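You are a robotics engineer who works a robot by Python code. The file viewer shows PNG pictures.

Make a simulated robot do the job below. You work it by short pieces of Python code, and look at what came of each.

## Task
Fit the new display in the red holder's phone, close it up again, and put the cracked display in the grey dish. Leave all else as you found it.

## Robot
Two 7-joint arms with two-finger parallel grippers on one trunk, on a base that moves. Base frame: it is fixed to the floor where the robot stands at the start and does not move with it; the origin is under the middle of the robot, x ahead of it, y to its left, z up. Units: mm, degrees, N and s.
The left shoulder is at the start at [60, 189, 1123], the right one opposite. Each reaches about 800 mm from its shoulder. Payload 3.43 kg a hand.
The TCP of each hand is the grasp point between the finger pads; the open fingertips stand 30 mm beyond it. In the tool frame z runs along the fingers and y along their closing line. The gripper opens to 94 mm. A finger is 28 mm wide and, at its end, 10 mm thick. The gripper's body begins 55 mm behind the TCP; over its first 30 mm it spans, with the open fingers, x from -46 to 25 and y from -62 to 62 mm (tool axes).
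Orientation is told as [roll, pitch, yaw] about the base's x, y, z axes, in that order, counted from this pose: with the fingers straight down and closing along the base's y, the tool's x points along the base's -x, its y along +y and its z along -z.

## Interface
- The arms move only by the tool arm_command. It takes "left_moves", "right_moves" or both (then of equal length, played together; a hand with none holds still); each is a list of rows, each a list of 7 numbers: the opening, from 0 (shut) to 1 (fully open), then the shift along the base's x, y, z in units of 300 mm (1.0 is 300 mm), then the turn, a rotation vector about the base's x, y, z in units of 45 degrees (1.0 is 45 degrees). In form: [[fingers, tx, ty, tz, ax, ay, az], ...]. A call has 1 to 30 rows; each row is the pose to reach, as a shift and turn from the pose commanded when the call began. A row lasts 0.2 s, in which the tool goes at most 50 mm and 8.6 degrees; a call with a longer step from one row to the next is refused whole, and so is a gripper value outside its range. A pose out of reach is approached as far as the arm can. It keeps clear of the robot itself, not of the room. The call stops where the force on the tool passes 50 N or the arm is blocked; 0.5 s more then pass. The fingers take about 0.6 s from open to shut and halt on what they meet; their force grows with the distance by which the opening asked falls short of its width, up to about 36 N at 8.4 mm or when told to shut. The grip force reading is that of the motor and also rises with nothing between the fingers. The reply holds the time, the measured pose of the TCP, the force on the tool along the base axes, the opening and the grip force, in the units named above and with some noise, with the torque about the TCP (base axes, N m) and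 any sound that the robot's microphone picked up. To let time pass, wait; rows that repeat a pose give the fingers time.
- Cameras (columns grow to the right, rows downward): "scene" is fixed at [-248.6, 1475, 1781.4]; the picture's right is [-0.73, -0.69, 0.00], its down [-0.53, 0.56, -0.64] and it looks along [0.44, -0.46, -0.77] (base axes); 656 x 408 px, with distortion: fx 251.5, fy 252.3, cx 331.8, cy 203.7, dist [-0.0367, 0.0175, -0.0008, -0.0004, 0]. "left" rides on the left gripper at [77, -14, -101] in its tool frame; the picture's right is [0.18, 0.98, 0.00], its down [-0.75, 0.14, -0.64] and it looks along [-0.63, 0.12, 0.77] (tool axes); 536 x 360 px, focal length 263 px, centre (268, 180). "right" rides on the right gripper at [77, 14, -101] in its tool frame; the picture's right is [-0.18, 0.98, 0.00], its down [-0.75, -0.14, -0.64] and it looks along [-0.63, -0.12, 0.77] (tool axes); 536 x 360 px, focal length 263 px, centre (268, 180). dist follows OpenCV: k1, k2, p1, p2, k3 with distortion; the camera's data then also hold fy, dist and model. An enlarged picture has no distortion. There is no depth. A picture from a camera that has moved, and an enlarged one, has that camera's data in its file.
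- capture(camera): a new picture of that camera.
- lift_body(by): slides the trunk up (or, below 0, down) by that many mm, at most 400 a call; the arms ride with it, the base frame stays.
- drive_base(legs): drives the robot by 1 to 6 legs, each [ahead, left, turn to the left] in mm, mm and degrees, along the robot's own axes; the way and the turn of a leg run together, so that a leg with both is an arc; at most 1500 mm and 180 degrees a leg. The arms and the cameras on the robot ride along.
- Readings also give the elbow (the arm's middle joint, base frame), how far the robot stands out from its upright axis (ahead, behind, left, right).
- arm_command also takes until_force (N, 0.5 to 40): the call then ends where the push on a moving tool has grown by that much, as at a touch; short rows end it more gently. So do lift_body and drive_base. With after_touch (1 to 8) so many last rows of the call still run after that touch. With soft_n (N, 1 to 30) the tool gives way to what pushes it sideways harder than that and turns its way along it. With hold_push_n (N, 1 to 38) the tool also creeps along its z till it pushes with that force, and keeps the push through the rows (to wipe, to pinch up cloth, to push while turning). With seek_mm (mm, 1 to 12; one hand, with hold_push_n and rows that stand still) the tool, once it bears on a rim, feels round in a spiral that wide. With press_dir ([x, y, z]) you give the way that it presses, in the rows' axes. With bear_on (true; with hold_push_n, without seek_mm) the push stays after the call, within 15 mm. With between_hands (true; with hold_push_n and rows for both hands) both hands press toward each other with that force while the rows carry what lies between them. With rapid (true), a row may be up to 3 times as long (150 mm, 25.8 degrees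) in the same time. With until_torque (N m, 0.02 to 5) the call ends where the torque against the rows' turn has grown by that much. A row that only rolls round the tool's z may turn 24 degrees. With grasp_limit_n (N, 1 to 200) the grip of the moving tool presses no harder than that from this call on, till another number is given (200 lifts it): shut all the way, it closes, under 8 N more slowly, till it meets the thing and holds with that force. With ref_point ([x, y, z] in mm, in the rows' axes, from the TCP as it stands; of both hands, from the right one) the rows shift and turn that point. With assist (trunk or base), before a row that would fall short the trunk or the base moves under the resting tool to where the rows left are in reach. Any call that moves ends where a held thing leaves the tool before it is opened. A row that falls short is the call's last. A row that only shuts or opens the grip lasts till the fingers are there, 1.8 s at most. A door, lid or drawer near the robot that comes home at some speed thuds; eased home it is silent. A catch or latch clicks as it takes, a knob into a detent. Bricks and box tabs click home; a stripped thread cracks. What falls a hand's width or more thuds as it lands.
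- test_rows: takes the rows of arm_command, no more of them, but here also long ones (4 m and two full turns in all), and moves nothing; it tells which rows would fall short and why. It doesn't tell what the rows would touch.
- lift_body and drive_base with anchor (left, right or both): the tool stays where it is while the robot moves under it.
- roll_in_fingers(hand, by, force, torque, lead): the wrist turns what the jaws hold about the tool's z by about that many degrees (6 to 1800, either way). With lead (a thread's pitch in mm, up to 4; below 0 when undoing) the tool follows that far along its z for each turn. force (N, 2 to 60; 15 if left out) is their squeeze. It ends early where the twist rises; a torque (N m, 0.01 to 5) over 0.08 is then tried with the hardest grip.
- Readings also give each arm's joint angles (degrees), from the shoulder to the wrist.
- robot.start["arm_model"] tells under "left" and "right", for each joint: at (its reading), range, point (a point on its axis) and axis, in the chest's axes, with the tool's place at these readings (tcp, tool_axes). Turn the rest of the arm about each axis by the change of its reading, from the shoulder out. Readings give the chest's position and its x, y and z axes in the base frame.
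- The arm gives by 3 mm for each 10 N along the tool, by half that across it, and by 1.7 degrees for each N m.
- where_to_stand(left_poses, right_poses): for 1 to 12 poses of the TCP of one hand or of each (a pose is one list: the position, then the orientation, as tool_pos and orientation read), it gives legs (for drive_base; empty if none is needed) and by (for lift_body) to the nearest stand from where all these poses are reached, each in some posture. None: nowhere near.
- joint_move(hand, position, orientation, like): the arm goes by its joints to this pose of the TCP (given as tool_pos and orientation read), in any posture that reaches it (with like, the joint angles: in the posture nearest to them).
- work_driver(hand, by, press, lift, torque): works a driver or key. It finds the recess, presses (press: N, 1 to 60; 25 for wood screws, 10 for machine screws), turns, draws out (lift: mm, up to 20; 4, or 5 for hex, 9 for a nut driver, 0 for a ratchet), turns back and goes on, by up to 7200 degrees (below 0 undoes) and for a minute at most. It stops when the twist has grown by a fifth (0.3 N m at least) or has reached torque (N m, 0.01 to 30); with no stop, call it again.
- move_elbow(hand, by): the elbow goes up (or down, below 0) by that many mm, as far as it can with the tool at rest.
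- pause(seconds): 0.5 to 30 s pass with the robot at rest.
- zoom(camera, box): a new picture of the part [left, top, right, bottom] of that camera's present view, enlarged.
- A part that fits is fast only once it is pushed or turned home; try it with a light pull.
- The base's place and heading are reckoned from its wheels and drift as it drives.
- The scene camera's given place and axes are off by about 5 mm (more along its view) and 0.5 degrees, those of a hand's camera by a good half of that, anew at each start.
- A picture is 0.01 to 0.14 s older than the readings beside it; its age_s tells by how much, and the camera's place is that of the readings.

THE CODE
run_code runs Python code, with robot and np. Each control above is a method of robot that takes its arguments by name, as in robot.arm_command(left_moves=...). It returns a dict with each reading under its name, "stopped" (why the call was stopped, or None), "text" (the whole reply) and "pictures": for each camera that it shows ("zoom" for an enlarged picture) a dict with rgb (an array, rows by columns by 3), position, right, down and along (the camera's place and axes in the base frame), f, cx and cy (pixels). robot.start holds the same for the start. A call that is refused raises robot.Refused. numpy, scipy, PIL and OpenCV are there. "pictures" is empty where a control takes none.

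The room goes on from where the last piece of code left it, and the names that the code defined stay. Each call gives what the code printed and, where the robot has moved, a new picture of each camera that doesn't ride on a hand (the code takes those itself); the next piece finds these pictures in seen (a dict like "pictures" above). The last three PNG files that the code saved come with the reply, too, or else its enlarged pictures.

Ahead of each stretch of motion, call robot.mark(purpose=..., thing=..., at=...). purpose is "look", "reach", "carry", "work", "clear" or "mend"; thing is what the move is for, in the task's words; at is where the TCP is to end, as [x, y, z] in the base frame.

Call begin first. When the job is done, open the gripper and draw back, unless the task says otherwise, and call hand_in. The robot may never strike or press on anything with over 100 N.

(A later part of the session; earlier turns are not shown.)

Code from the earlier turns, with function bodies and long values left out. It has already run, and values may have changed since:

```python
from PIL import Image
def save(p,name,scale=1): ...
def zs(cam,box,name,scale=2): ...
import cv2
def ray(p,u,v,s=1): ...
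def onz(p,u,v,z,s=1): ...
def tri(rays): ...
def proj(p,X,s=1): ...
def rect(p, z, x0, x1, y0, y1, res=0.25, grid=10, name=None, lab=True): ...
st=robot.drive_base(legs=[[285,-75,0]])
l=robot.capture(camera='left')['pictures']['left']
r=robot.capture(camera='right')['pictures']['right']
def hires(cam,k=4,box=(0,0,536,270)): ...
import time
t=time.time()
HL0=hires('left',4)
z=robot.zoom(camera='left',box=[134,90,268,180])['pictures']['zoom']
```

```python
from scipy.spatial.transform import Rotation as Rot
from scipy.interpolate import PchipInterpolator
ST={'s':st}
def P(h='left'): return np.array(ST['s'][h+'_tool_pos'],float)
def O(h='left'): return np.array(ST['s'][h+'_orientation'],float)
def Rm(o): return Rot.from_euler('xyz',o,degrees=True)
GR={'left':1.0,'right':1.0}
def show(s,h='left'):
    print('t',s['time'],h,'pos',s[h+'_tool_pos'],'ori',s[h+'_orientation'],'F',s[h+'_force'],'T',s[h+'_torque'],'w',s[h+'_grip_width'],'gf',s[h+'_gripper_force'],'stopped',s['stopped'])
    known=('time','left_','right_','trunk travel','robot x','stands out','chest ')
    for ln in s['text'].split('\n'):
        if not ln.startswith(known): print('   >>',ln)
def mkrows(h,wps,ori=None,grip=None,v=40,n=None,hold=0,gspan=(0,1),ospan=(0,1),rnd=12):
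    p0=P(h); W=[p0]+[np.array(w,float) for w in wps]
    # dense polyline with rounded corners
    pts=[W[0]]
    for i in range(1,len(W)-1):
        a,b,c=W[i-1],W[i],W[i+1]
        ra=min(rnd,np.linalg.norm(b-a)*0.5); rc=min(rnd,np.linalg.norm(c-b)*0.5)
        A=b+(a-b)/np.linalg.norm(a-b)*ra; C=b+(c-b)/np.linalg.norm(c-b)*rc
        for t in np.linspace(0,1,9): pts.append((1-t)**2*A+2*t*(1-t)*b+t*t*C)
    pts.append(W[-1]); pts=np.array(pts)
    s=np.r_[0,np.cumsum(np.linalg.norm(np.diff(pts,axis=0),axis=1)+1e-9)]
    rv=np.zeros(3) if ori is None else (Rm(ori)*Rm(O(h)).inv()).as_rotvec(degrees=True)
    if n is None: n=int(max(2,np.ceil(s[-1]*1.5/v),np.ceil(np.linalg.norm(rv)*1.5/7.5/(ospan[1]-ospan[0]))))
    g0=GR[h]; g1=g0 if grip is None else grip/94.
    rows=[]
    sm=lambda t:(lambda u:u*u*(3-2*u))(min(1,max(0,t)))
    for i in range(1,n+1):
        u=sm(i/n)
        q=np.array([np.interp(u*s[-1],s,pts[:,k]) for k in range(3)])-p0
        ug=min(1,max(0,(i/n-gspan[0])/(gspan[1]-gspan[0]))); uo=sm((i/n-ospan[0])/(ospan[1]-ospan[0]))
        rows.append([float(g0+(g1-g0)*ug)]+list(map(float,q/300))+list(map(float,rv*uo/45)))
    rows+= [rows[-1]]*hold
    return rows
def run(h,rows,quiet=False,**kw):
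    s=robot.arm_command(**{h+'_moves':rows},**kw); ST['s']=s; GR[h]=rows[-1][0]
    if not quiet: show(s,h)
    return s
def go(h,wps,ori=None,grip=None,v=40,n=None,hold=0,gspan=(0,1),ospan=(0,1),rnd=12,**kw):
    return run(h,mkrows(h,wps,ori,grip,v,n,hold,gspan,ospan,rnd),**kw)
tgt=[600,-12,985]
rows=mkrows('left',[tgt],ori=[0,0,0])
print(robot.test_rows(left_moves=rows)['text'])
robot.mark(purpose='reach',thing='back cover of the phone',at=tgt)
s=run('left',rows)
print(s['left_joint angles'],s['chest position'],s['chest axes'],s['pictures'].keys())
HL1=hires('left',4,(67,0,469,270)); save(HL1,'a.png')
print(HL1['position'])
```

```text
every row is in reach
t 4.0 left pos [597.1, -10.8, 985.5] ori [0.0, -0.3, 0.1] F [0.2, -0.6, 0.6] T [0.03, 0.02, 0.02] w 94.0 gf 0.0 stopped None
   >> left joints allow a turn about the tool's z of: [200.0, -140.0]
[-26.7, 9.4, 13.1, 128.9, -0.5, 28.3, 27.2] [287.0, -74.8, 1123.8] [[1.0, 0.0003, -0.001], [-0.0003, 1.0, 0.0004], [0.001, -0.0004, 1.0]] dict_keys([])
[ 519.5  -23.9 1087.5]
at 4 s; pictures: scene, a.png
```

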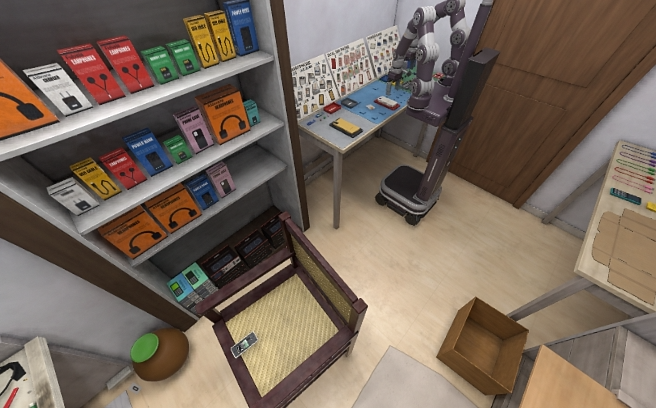

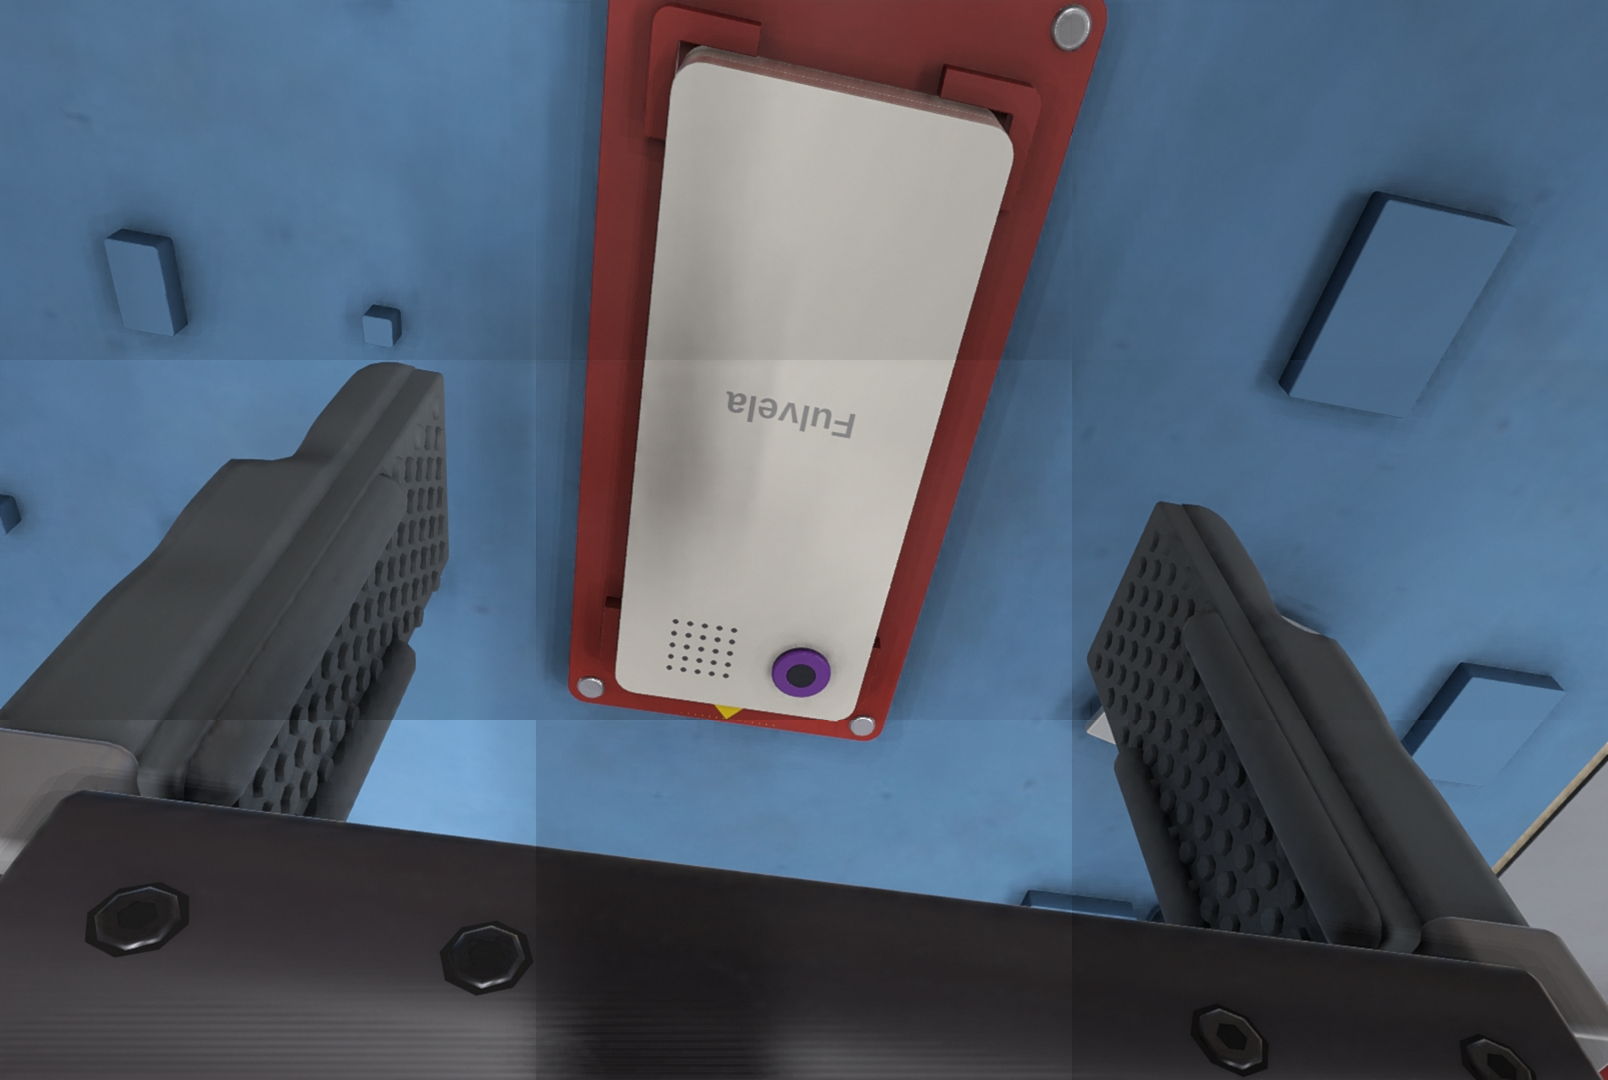

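```python
def ony(p,u,v,y,s=1):
    o,d=ray(p,u,v,s); return o+d*(y-o[1])/d[1]
p=HL1; T=P()
for nm,u,v,y in [('Rn',441,374,-47),('Rf',448,556,-47),('Ln',1159,502,47),('Lf',1088,655,47)]:
    print(nm,onz(p,u,v,T[2]-30)-T, ony(p,u,v,T[1]+y)-T)
# far screws in both views
A0=rect(HL0,875,685,710,-60,35,0.08,5,'a.png')
A1=rect(HL1,875,520,715,-65,40,0.15,10,'b.png')
A1=rect(HL1,891,520,715,-65,40,0.15,10,'c.png')
print(HL1['right'].round(5).tolist(),HL1['down'].round(5).tolist(),HL1['along'].round(5).tolist())
```

```text
Rn [-16.57 -48.91 -30.  ] [-19.83 -47.   -22.95]
Rf [ 10.97 -48.88 -30.  ] [  6.32 -47.   -23.07]
Ln [-16.12  49.21 -30.  ] [-18.3   47.   -25.32]
Lf [ 11.07  48.91 -30.  ] [  8.34  47.   -25.94]
[-0.1835, 0.983, 0.002] [0.7504, 0.1389, 0.6463] [0.635, 0.1201, -0.7631]
at 4 s; pictures: a.png, b.png, c.png
```

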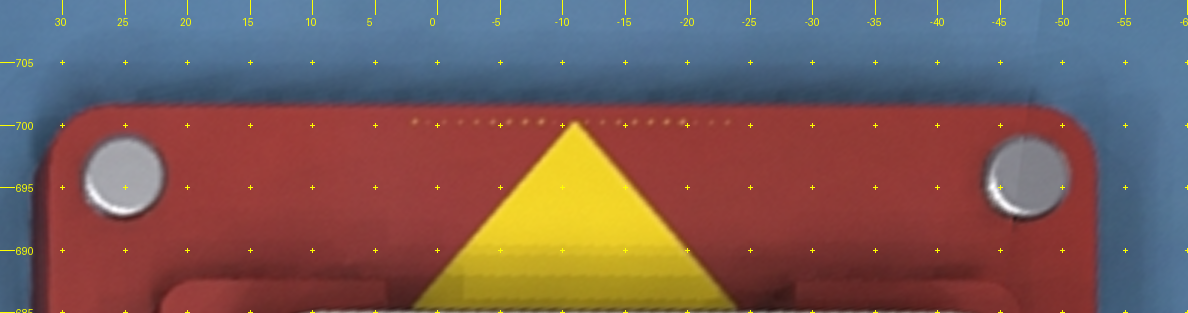

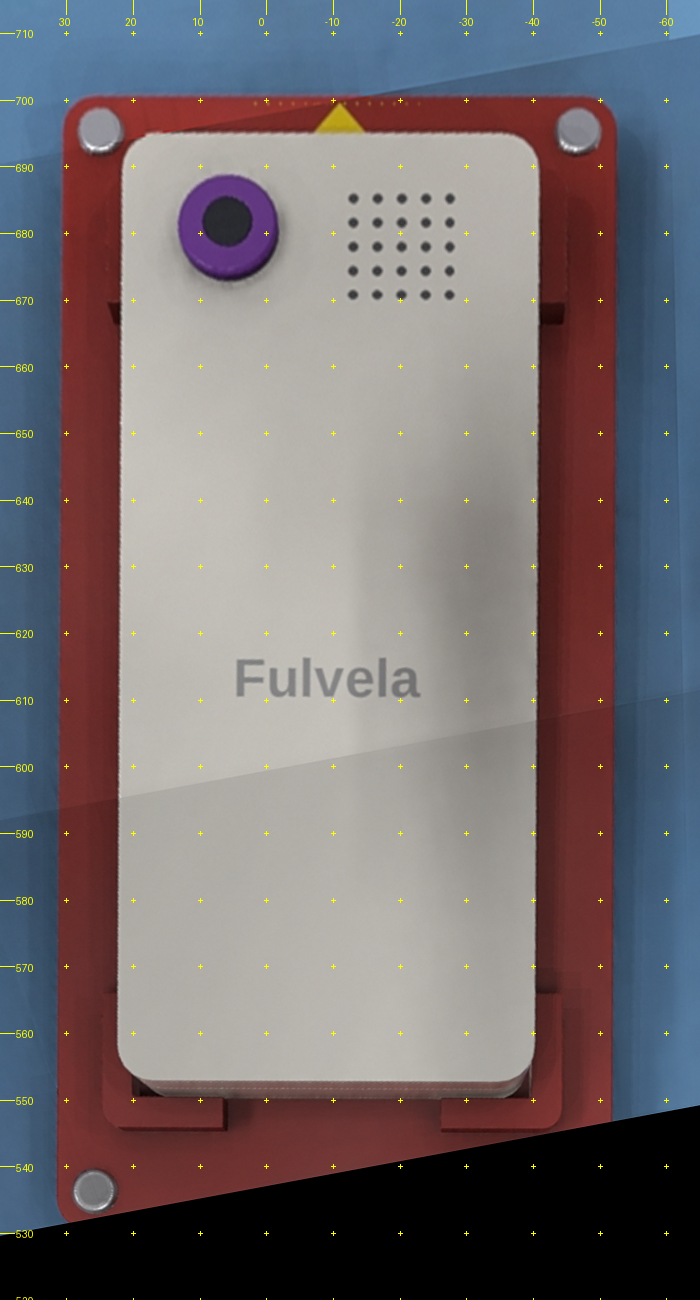

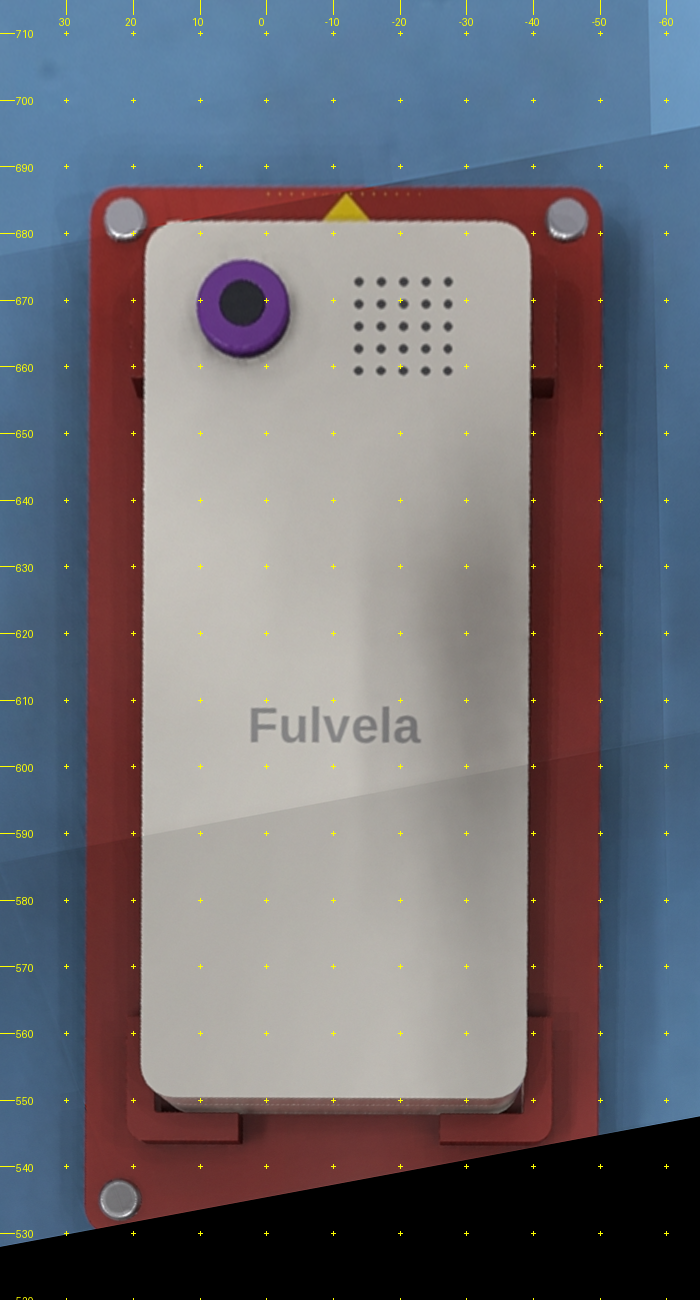

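```python
LOG={}
def snap(name,cam='left',k=4,box=(67,0,469,270),fn='a.png'):
    p=hires(cam,k,box); p['T']=P(cam); p['O']=O(cam); p['w']=ST['s'][cam+'_grip_width']; LOG[name]=p
    if fn: save(p,fn)
    print(name,'cam',p['position'],'rel',Rm(p['O']).inv().apply(p['position']-p['T']))
    return p
HL1['T']=P();HL1['O']=O();HL1['w']=94.;LOG['HL1']=HL1
tgt=[618,-10.5,935]
robot.mark(purpose='reach',thing='back cover of the phone',at=[618,-10.5,916.5])
go('left',[tgt],ori=[0,0,0],grip=70,hold=1)
HL2=snap('HL2')
zs('scene',[370,90,402,110],'b.png',2);
```

```text
t 5.2 left pos [617.4, -10.0, 936.8] ori [0.0, 0.2, 0.1] F [-0.5, -0.3, -0.2] T [0.02, 0.02, 0.02] w 70.0 gf 0.1 stopped None
   >> left joints allow a turn about the tool's z of: [190.0, -140.0]
HL2 cam [ 539.7  -24.2 1038. ] rel [-78.08 -14.06 100.93]
at 5 s; pictures: scene, a.png, b.png
```

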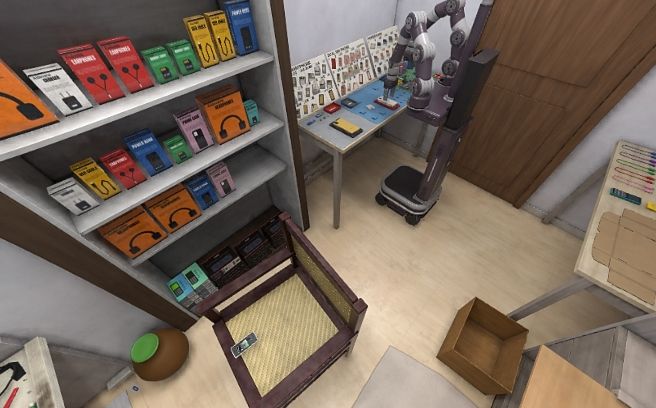

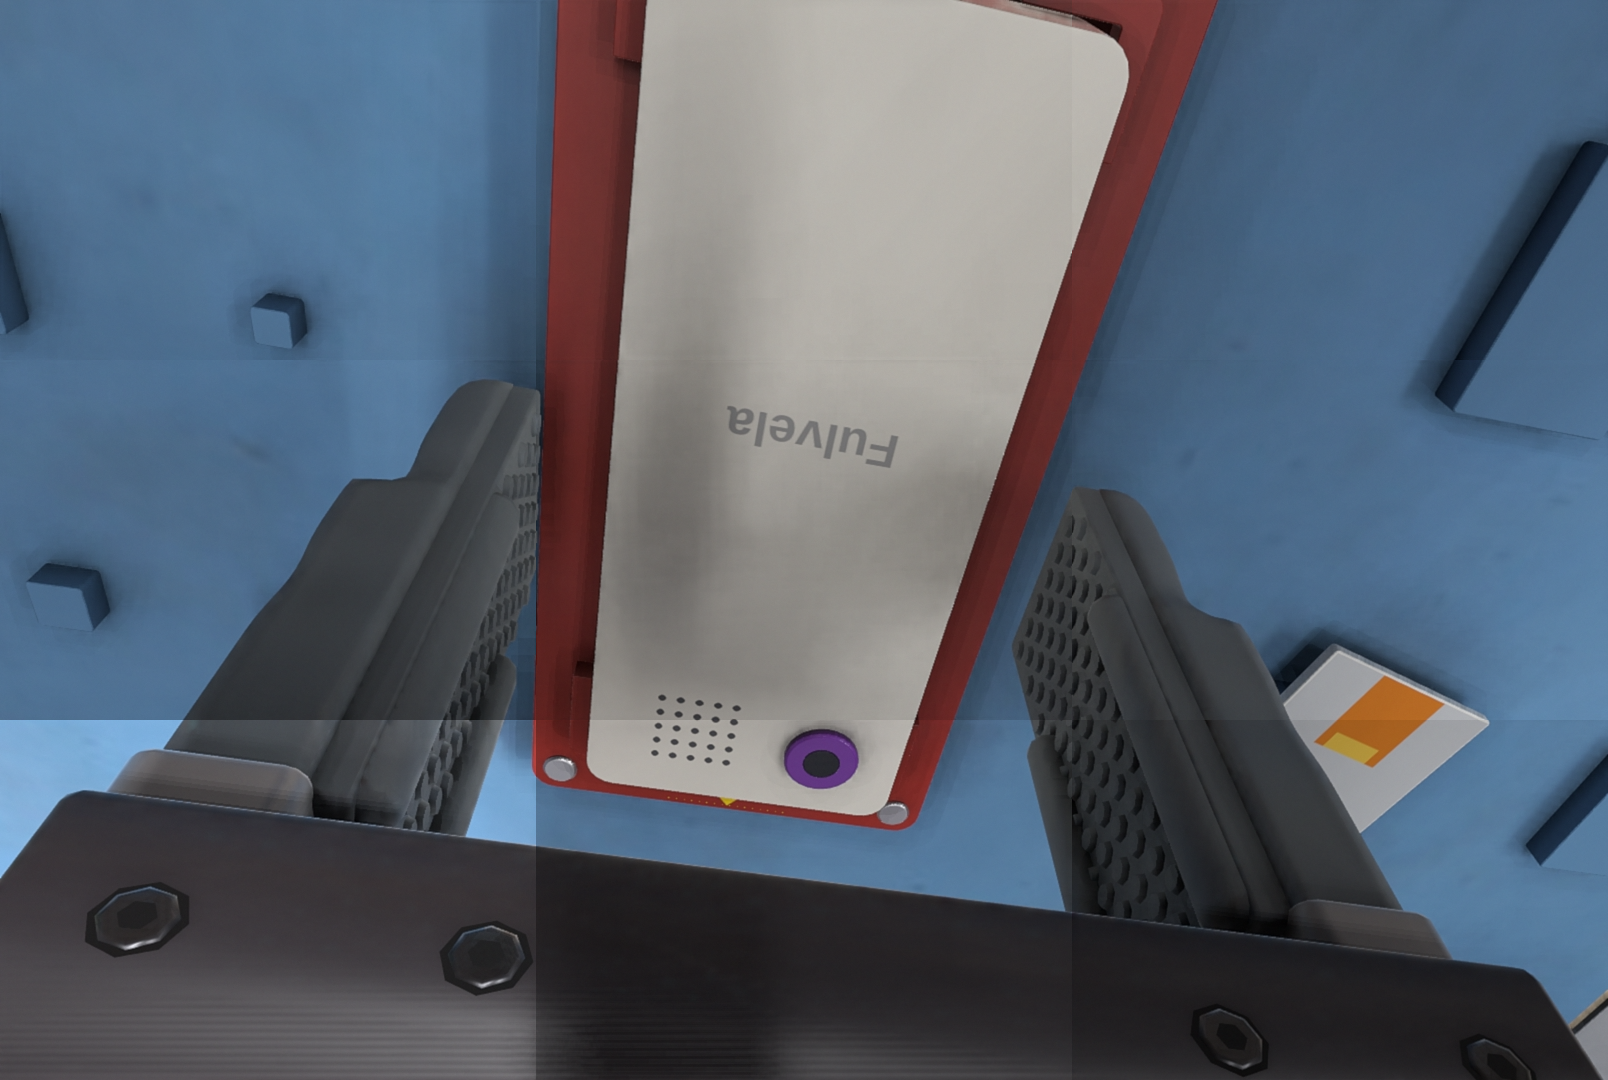

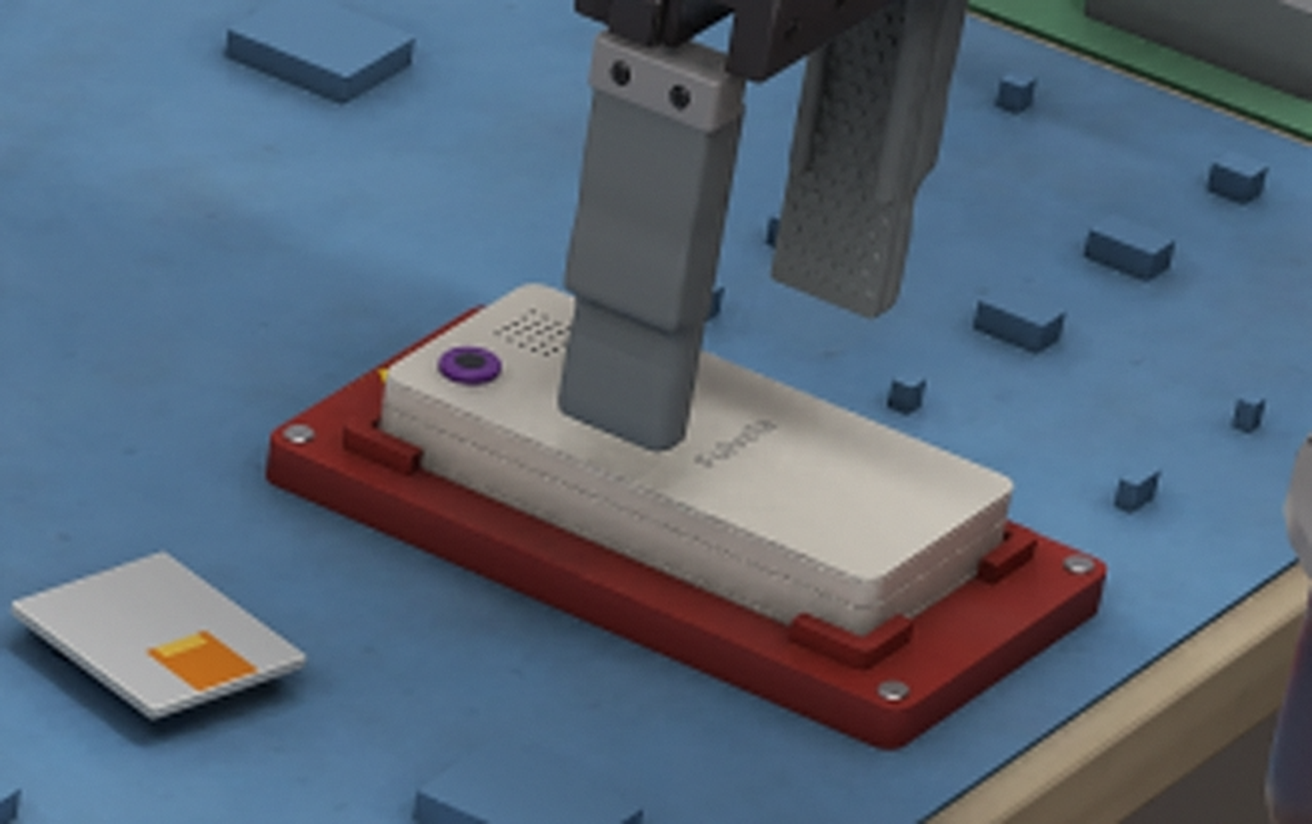

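```python
from scipy import ndimage as ndi
def dots(p,box):
    x0,y0,x1,y1=box
    g=p['rgb'][y0:y1,x0:x1].astype(float).mean(2)
    bg=ndi.median_filter(g,15); d=np.clip(1-g/bg,0,1)
    lab,n=ndi.label(d>0.25)
    c=[]
    for i in range(1,n+1):
        m=lab==i
        if 6<m.sum()<80:
            m2=ndi.binary_dilation(m,iterations=1); yy,xx=np.nonzero(m2); w=d[m2]
            c.append((x0+(xx*w).sum()/w.sum(),y0+(yy*w).sum()/w.sum()))
    return np.array(c)
d1=dots(HL1,(655,610,750,688)); d2=dots(HL2,(640,688,750,772))
print(len(d1),len(d2))
X1=np.array([onz(HL1,u,v,891) for u,v in d1]); X2=np.array([onz(HL2,u,v,891) for u,v in d2])
print(X1.mean(0),X2.mean(0))
print(tri([ray(HL1,*d1.mean(0)),ray(HL2,*d2.mean(0))]))
def match_shift(pa,pb,z,x0,x1,y0,y1,res=0.1):
    A=rect(pa,z,x0,x1,y0,y1,res).astype(np.float32).mean(2); B=rect(pb,z,x0,x1,y0,y1,res).astype(np.float32).mean(2)
    A=cv2.GaussianBlur(A,(0,0),1.5)-cv2.GaussianBlur(A,(0,0),12); B=cv2.GaussianBlur(B,(0,0),1.5)-cv2.GaussianBlur(B,(0,0),12)
    m=25
    r=cv2.matchTemplate(B,A[m:-m,m:-m],cv2.TM_CCOEFF_NORMED); j,i=np.unravel_index(r.argmax(),r.shape)
    return np.array([-(j-m)*res,-(i-m)*res]),r.max()
for z in (889,891,893): print(z,'text',match_shift(HL1,HL2,z,598,614,-28,8))
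for z in (872,875): print(z,'screwL',match_shift(HL1,HL2,z,689,704,18,33),'R',match_shift(HL1,HL2,z,689,704,-55,-40),'0-1',match_shift(HL1,HL0,z,689,704,18,33),match_shift(HL1,HL0,z,689,704,-55,-40))
for z in (868,870,872): print(z,'pedA',match_shift(HL1,HL2,z,578,600,85,105))
# fingertips: camera-frame triangulation by the change of opening
def camray(p,u,v): 
    return np.array([(u-p['cx'])/p['f'],(v-p['cy'])/p['f'],1.])
def crop(p,u,v,r=40,s=8): return Image.fromarray(p['rgb'][v-r:v+r,u-r:u+r]).resize((2*r*s,2*r*s),Image.BICUBIC)
im=Image.new('RGB',(1280,1280))
for i,(p,u,v) in enumerate([(HL1,430,385),(HL2,525,400),(HL1,1170,520),(HL2,1085,505)]):
    im.paste(crop(p,u,v),((i%2)*640,(i//2)*640))
im.save('a.png')
for p in (HL0,HL1,HL2): print([np.round(p[k],4).tolist() for k in ('right','down','along')])
```

```text
25 25
[666.1  -20.45 891.  ] [666.02 -21.06 891.  ]
(array([666.84, -20.75, 889.94]), [np.float64(0.30496394636630486), np.float64(0.30496394636630886)])
889 text (array([-0.3, -0.6]), np.float32(0.988568))
891 text (array([-0.3, -0.7]), np.float32(0.98496664))
893 text (array([-0.3, -0.7]), np.float32(0.9900996))
872 screwL (array([ 0.2, -0.2]), np.float32(0.45170876)) R (array([ 0.3, -0.8]), np.float32(0.9457151)) 0-1 (array([-1.3, -1.1]), np.float32(0.7034631)) (array([-1.3, -1.4]), np.float32(0.80984))
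875 screwL (array([-0.1, -0.5]), np.float32(0.62010497)) R (array([ 0. , -0.6]), np.float32(0.9405337)) 0-1 (array([0.5, 0.1]), np.float32(0.74108434)) (array([ 0.5, -0.5]), np.float32(0.7904836))
868 pedA (array([-0.3, -0.2]), np.float32(0.7381392))
870 pedA (array([-0.3, -0.6]), np.float32(0.75030905))
872 pedA (array([-0.3, -0.9]), np.float32(0.75399387))
[[-0.1847, 0.9828, 0.0014], [0.7563, 0.1412, 0.6388], [0.6276, 0.1191, -0.7693]]
[[-0.1835, 0.983, 0.002], [0.7504, 0.1389, 0.6463], [0.635, 0.1201, -0.7631]]
[[-0.1836, 0.9829, -0.0004], [0.7558, 0.1415, 0.6393], [0.6285, 0.1172, -0.7689]]
at 5 s; pictures: a.png
```

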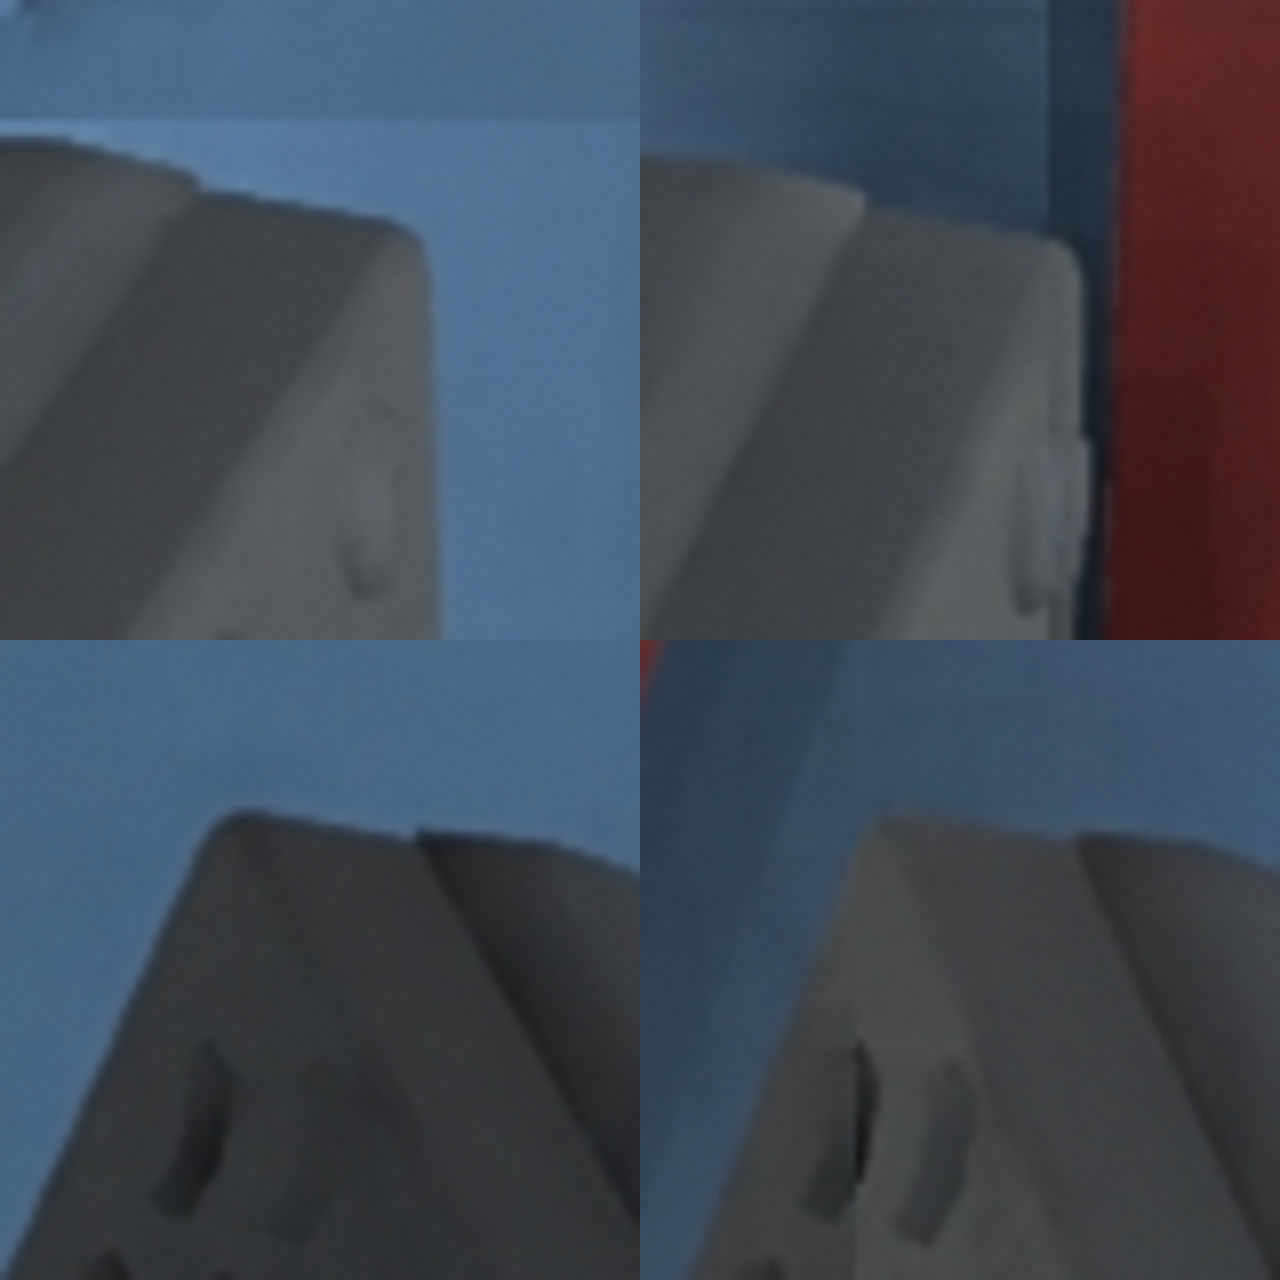

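```python
p=HL1;T=HL1['position'];R=Rm(HL1['O']).inv()
def fr(u,v,dz):
    o,d=ray(p,u,v); d=R.apply(d); return d*(dz/d[2])
for dz in (-128,-131,-134):
    a,b,c,d=fr(415,368.75,dz),fr(513.25,385.9,dz),fr(1181.9,504.75,dz),fr(1099.75,490,dz)
    print(dz,a,b-a,c,d-c,(a+c)/2)
# tip edges
for nm,u,v in [('Rn',443,373),('Rf',448,556),('Ln',1157,501),('Lf',1088,655)]: print(nm,fr(u,v,-131))
```

```text
-128 [  58.21  -37.89 -128.  ] [ 0.03 11.98  0.  ] [  58.74   63.4  -128.  ] [ -0.09 -11.77   0.  ] [  58.47   12.75 -128.  ]
-131 [  59.57  -38.78 -131.  ] [ 0.03 12.26  0.  ] [  60.11   64.88 -131.  ] [ -0.09 -12.05   0.  ] [  59.84   13.05 -131.  ]
-134 [  60.94  -39.67 -134.  ] [ 0.03 12.54  0.  ] [  61.49   66.37 -134.  ] [ -0.09 -12.32   0.  ] [  61.21   13.35 -134.  ]
Rn [  59.49  -35.31 -131.  ]
Rf [  86.84  -35.54 -131.  ]
Ln [  60.19   61.25 -131.  ]
Lf [  87.11   61.17 -131.  ]
at 5 s; pictures: none, as the robot has not moved
```

```python
Z=zs('scene',[382,93,398,103],'a.png',2.5)
print(Z['f'])
Z2=zs('scene',[384,99,400,109],'b.png',2.5)
```

```text
3938.4
at 5 s; pictures: a.png, b.png
```

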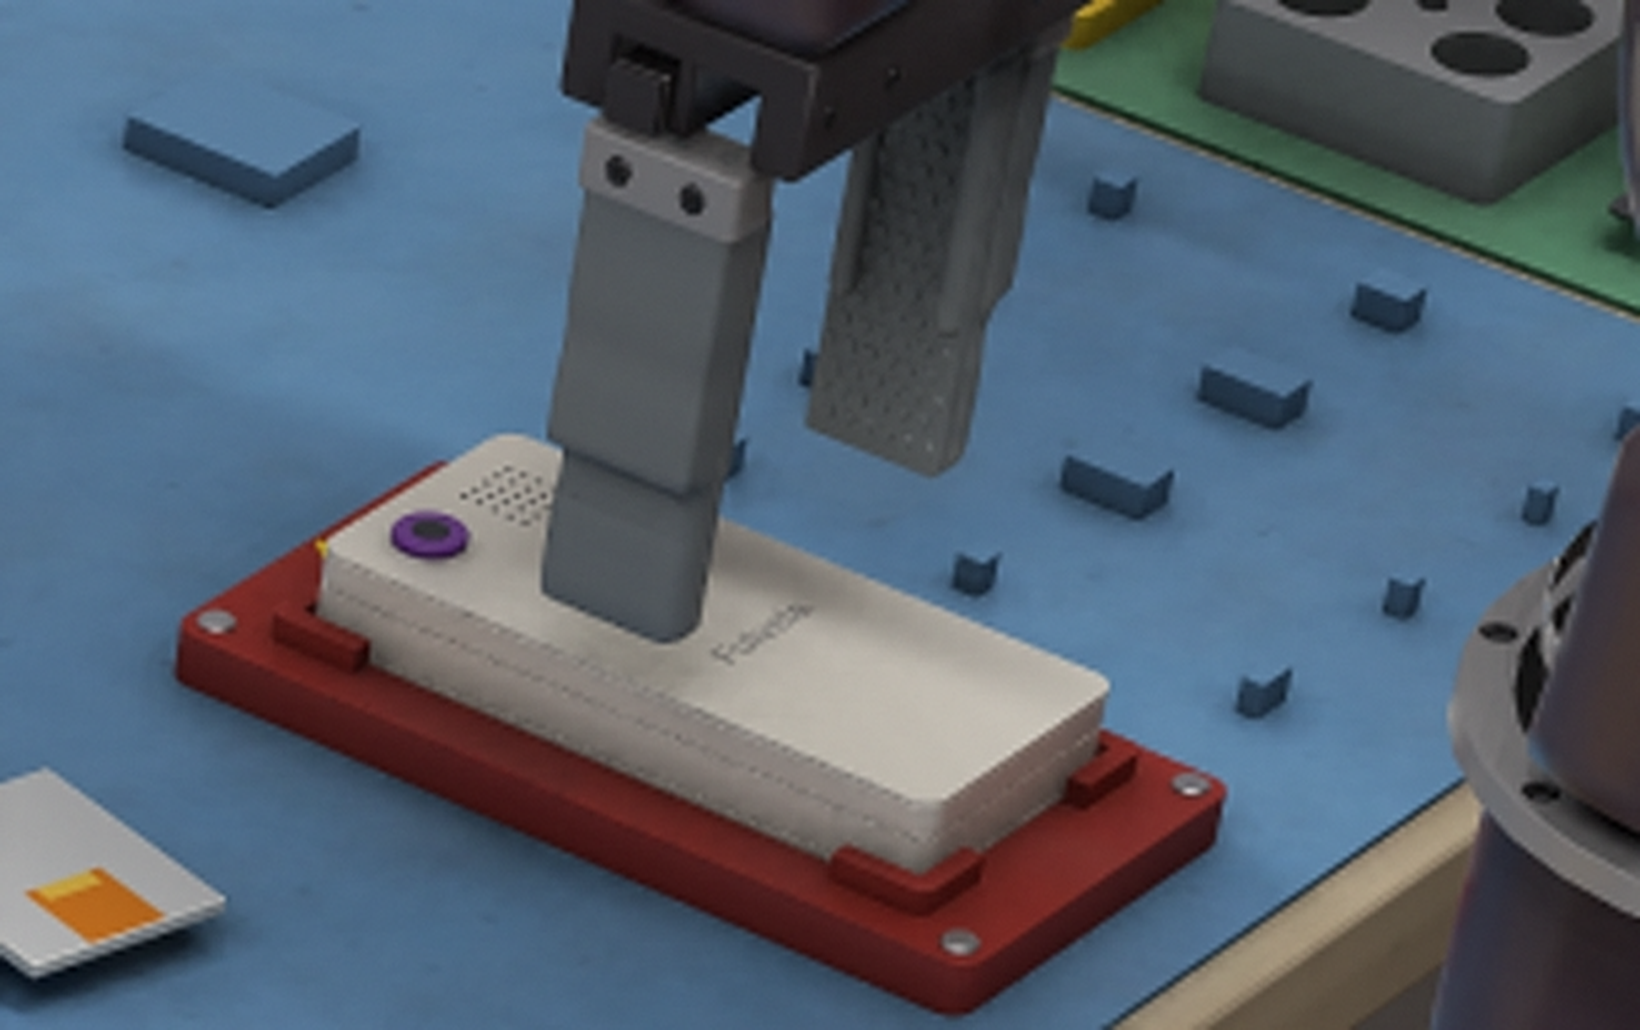

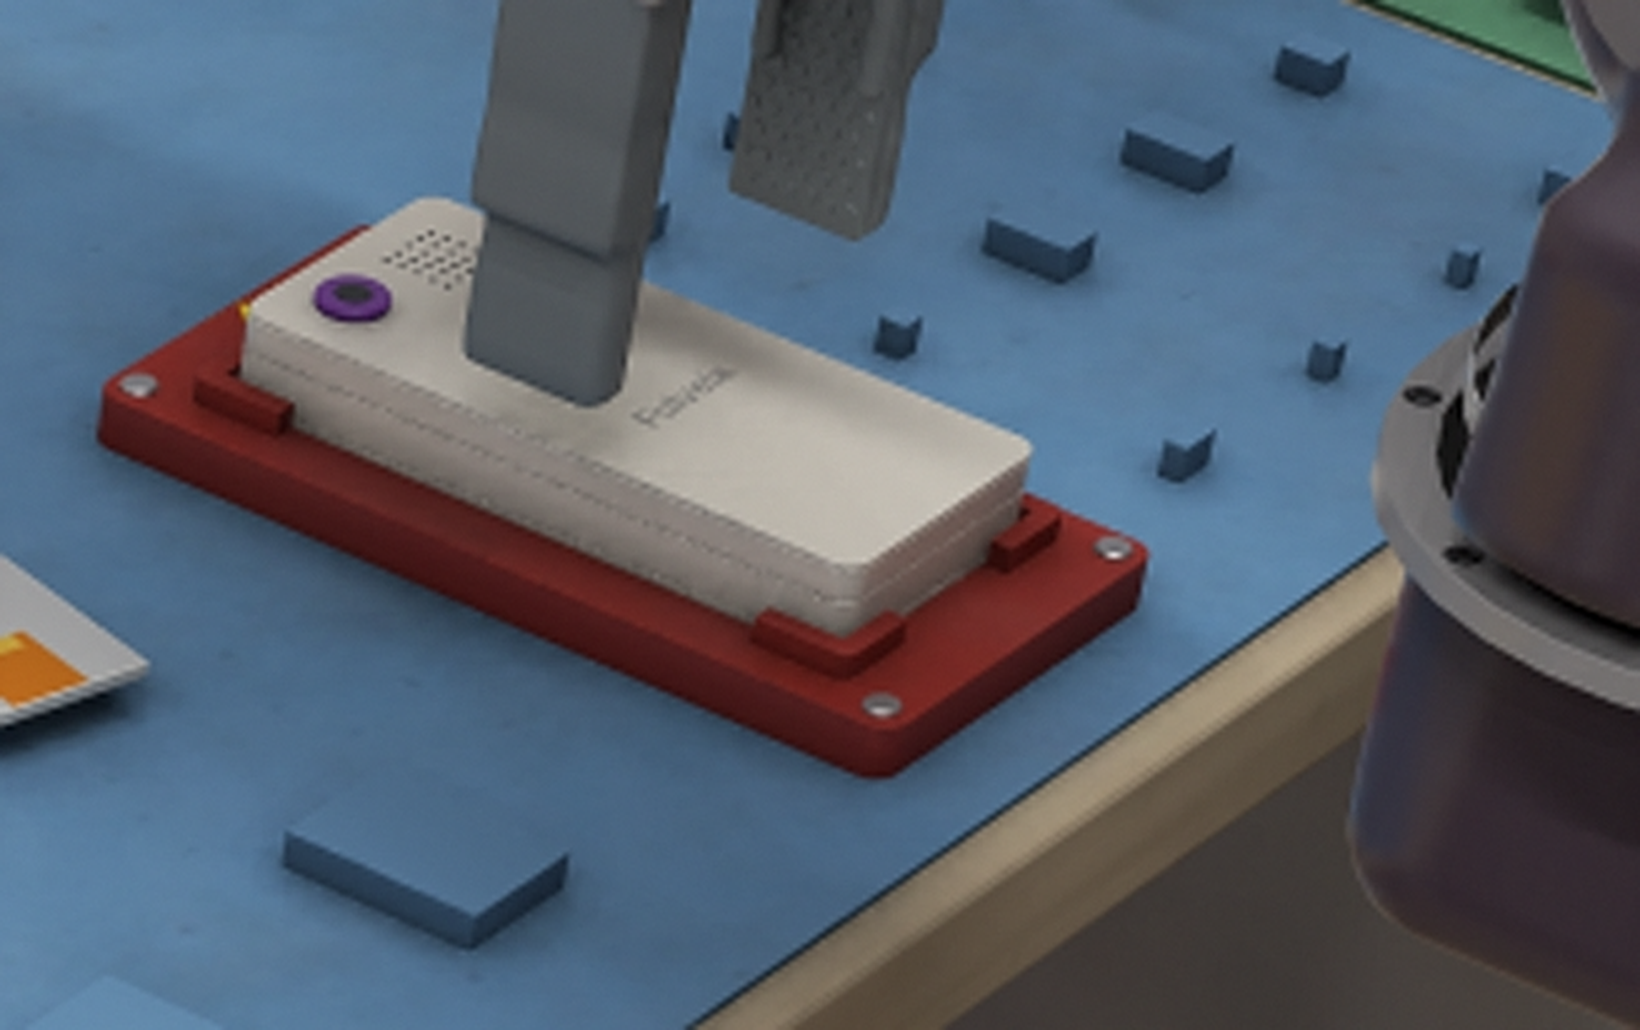

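```python
s=2.5
a=onz(Z,800,554,891,s); b=onz(Z,1090,673,891,s); print('right edge',a,b)
c=onz(Z,400,594,891,s); d=onz(Z,880,788,891,s); print('left edge',c,d)
print('ends',onz(Z,1020,752,891,s),onz(Z,420,484,891,s))
yr=(a[1]+b[1])/2; yl=(c[1]+d[1])/2
print('finger',ony(Z,807,427,yr-7.2,s),ony(Z,932,477,yr-7.2,s))
print('seam',ony(Z,600,710,yl,s),ony(Z,850,813,yl,s),'bottom',ony(Z,600,770,yl,s))
```

```text
right edge [618.29 -41.45 891.  ] [556.72 -41.95 891.  ]
left edge [662.13  19.37 891.  ] [561.22  16.23 891.  ]
ends [550.35 -10.73 891.  ] [683.04 -15.11 891.  ]
finger [625.86 -48.9  909.12] [599.11 -48.9  909.31]
seam [618.41  17.8  884.73] [565.22  17.8  885.47] bottom [616.33  17.8  874.23]
at 5 s; pictures: none, as the robot has not moved
```

```python
CMD={'left':np.array([617.3,-10.3,936.6]),'right':P('right')}
CO={'left':np.array([0,0.1,0.1]),'right':O('right')}
def mkrows(h,wps,ori=None,grip=None,v=40,n=None,hold=0,gspan=(0,1),ospan=(0,1),rnd=12):
    p0=CMD[h].copy(); W=[p0]+[np.array(w,float) for w in wps]
    pts=[W[0]]
    for i in range(1,len(W)-1):
        a,b,c=W[i-1],W[i],W[i+1]
        ra=min(rnd,np.linalg.norm(b-a)*0.5); rc=min(rnd,np.linalg.norm(c-b)*0.5)
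        A=b+(a-b)/np.linalg.norm(a-b)*ra; C=b+(c-b)/np.linalg.norm(c-b)*rc
        for t in np.linspace(0,1,9): pts.append((1-t)**2*A+2*t*(1-t)*b+t*t*C)
    pts.append(W[-1]); pts=np.array(pts)
    s=np.r_[0,np.cumsum(np.linalg.norm(np.diff(pts,axis=0),axis=1)+1e-9)]
    rv=np.zeros(3) if ori is None else (Rm(ori)*Rm(CO[h]).inv()).as_rotvec(degrees=True)
    if n is None: n=int(max(2,np.ceil(s[-1]*1.5/v),np.ceil(np.linalg.norm(rv)*1.5/7.5/(ospan[1]-ospan[0]))))
    g0=GR[h]; g1=g0 if grip is None else grip/94.
    rows=[]
    sm=lambda t:(lambda u:u*u*(3-2*u))(min(1,max(0,t)))
    for i in range(1,n+1):
        u=sm(i/n)
        q=np.array([np.interp(u*s[-1],s,pts[:,k]) for k in range(3)])-p0
        ug=min(1,max(0,(i/n-gspan[0])/(gspan[1]-gspan[0]))); uo=sm((i/n-ospan[0])/(ospan[1]-ospan[0]))
        rows.append([float(g0+(g1-g0)*ug)]+list(map(float,q/300))+list(map(float,rv*uo/45)))
    rows+= [rows[-1]]*hold
    return rows
HIST=[]
def show(s,h='left'):
    print('t',s['time'],h,'pos',s[h+'_tool_pos'],'ori',s[h+'_orientation'],'F',s[h+'_force'],'T',s[h+'_torque'],'w',s[h+'_grip_width'],'gf',s[h+'_gripper_force'],'stopped',s['stopped'],'| cmd',CMD[h],CO[h])
    known=('time','left_','right_','trunk travel','robot x','stands out','chest ','left joints allow','right joints allow')
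    for ln in s['text'].split('\n'):
        if not ln.startswith(known): print('   >>',ln)
def run(h,rows,quiet=False,**kw):
    s=robot.arm_command(**{h+'_moves':rows},**kw); ST['s']=s; GR[h]=rows[-1][0]
    if s['stopped'] or 'hold_push_n' in kw or 'soft_n' in kw:
        CMD[h]=P(h)-np.array(s[h+'_force'])*np.array([0.15,0.15,0.3])
        if 'soft_n' in kw: CO[h]=O(h)
    else:
        CMD[h]=CMD[h]+np.array(rows[-1][1:4])*300
        CO[h]=(Rot.from_rotvec(np.array(rows[-1][4:7])*45,degrees=True)*Rm(CO[h])).as_euler('xyz',degrees=True)
    HIST.append((h,CMD[h].copy(),CO[h].copy(),s))
    if not quiet: show(s,h)
    return s
def grip(h,w,hold=0,**kw): return run(h,[[w/94.,0,0,0,0,0,0]]*(1+hold),**kw)
G_cover=[621.4,-9.9,914.0]
robot.mark(purpose='reach',thing='back cover of the phone',at=G_cover)
go('left',[G_cover],ori=[0,0,0],grip=66,v=10)
grip('left',0,grasp_limit_n=25)
HL3=snap('cover_grip')
Z=zs('scene',[384,99,400,109],'b.png',2.5)
```

```text
t 6.9 left pos [623.0, -10.6, 913.5] ori [0.0, -0.1, 0.0] F [0.2, 0.2, 0.3] T [0.0, -0.03, -0.02] w 65.6 gf 0.1 stopped None | cmd [621.4  -9.9 914. ] [ 0.  0. -0.]
t 8.4 left pos [622.4, -9.0, 912.7] ori [-0.1, -0.1, 0.0] F [-1.0, 2.7, 0.5] T [0.14, 0.05, 0.0] w 57.1 gf 21.7 stopped None | cmd [621.4  -9.9 914. ] [ 0.  0. -0.]
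cover_grip cam [ 544.7  -24.2 1015.6] rel [-77.52 -15.38 103.01]
at 8 s; pictures: scene, a.png, b.png
```

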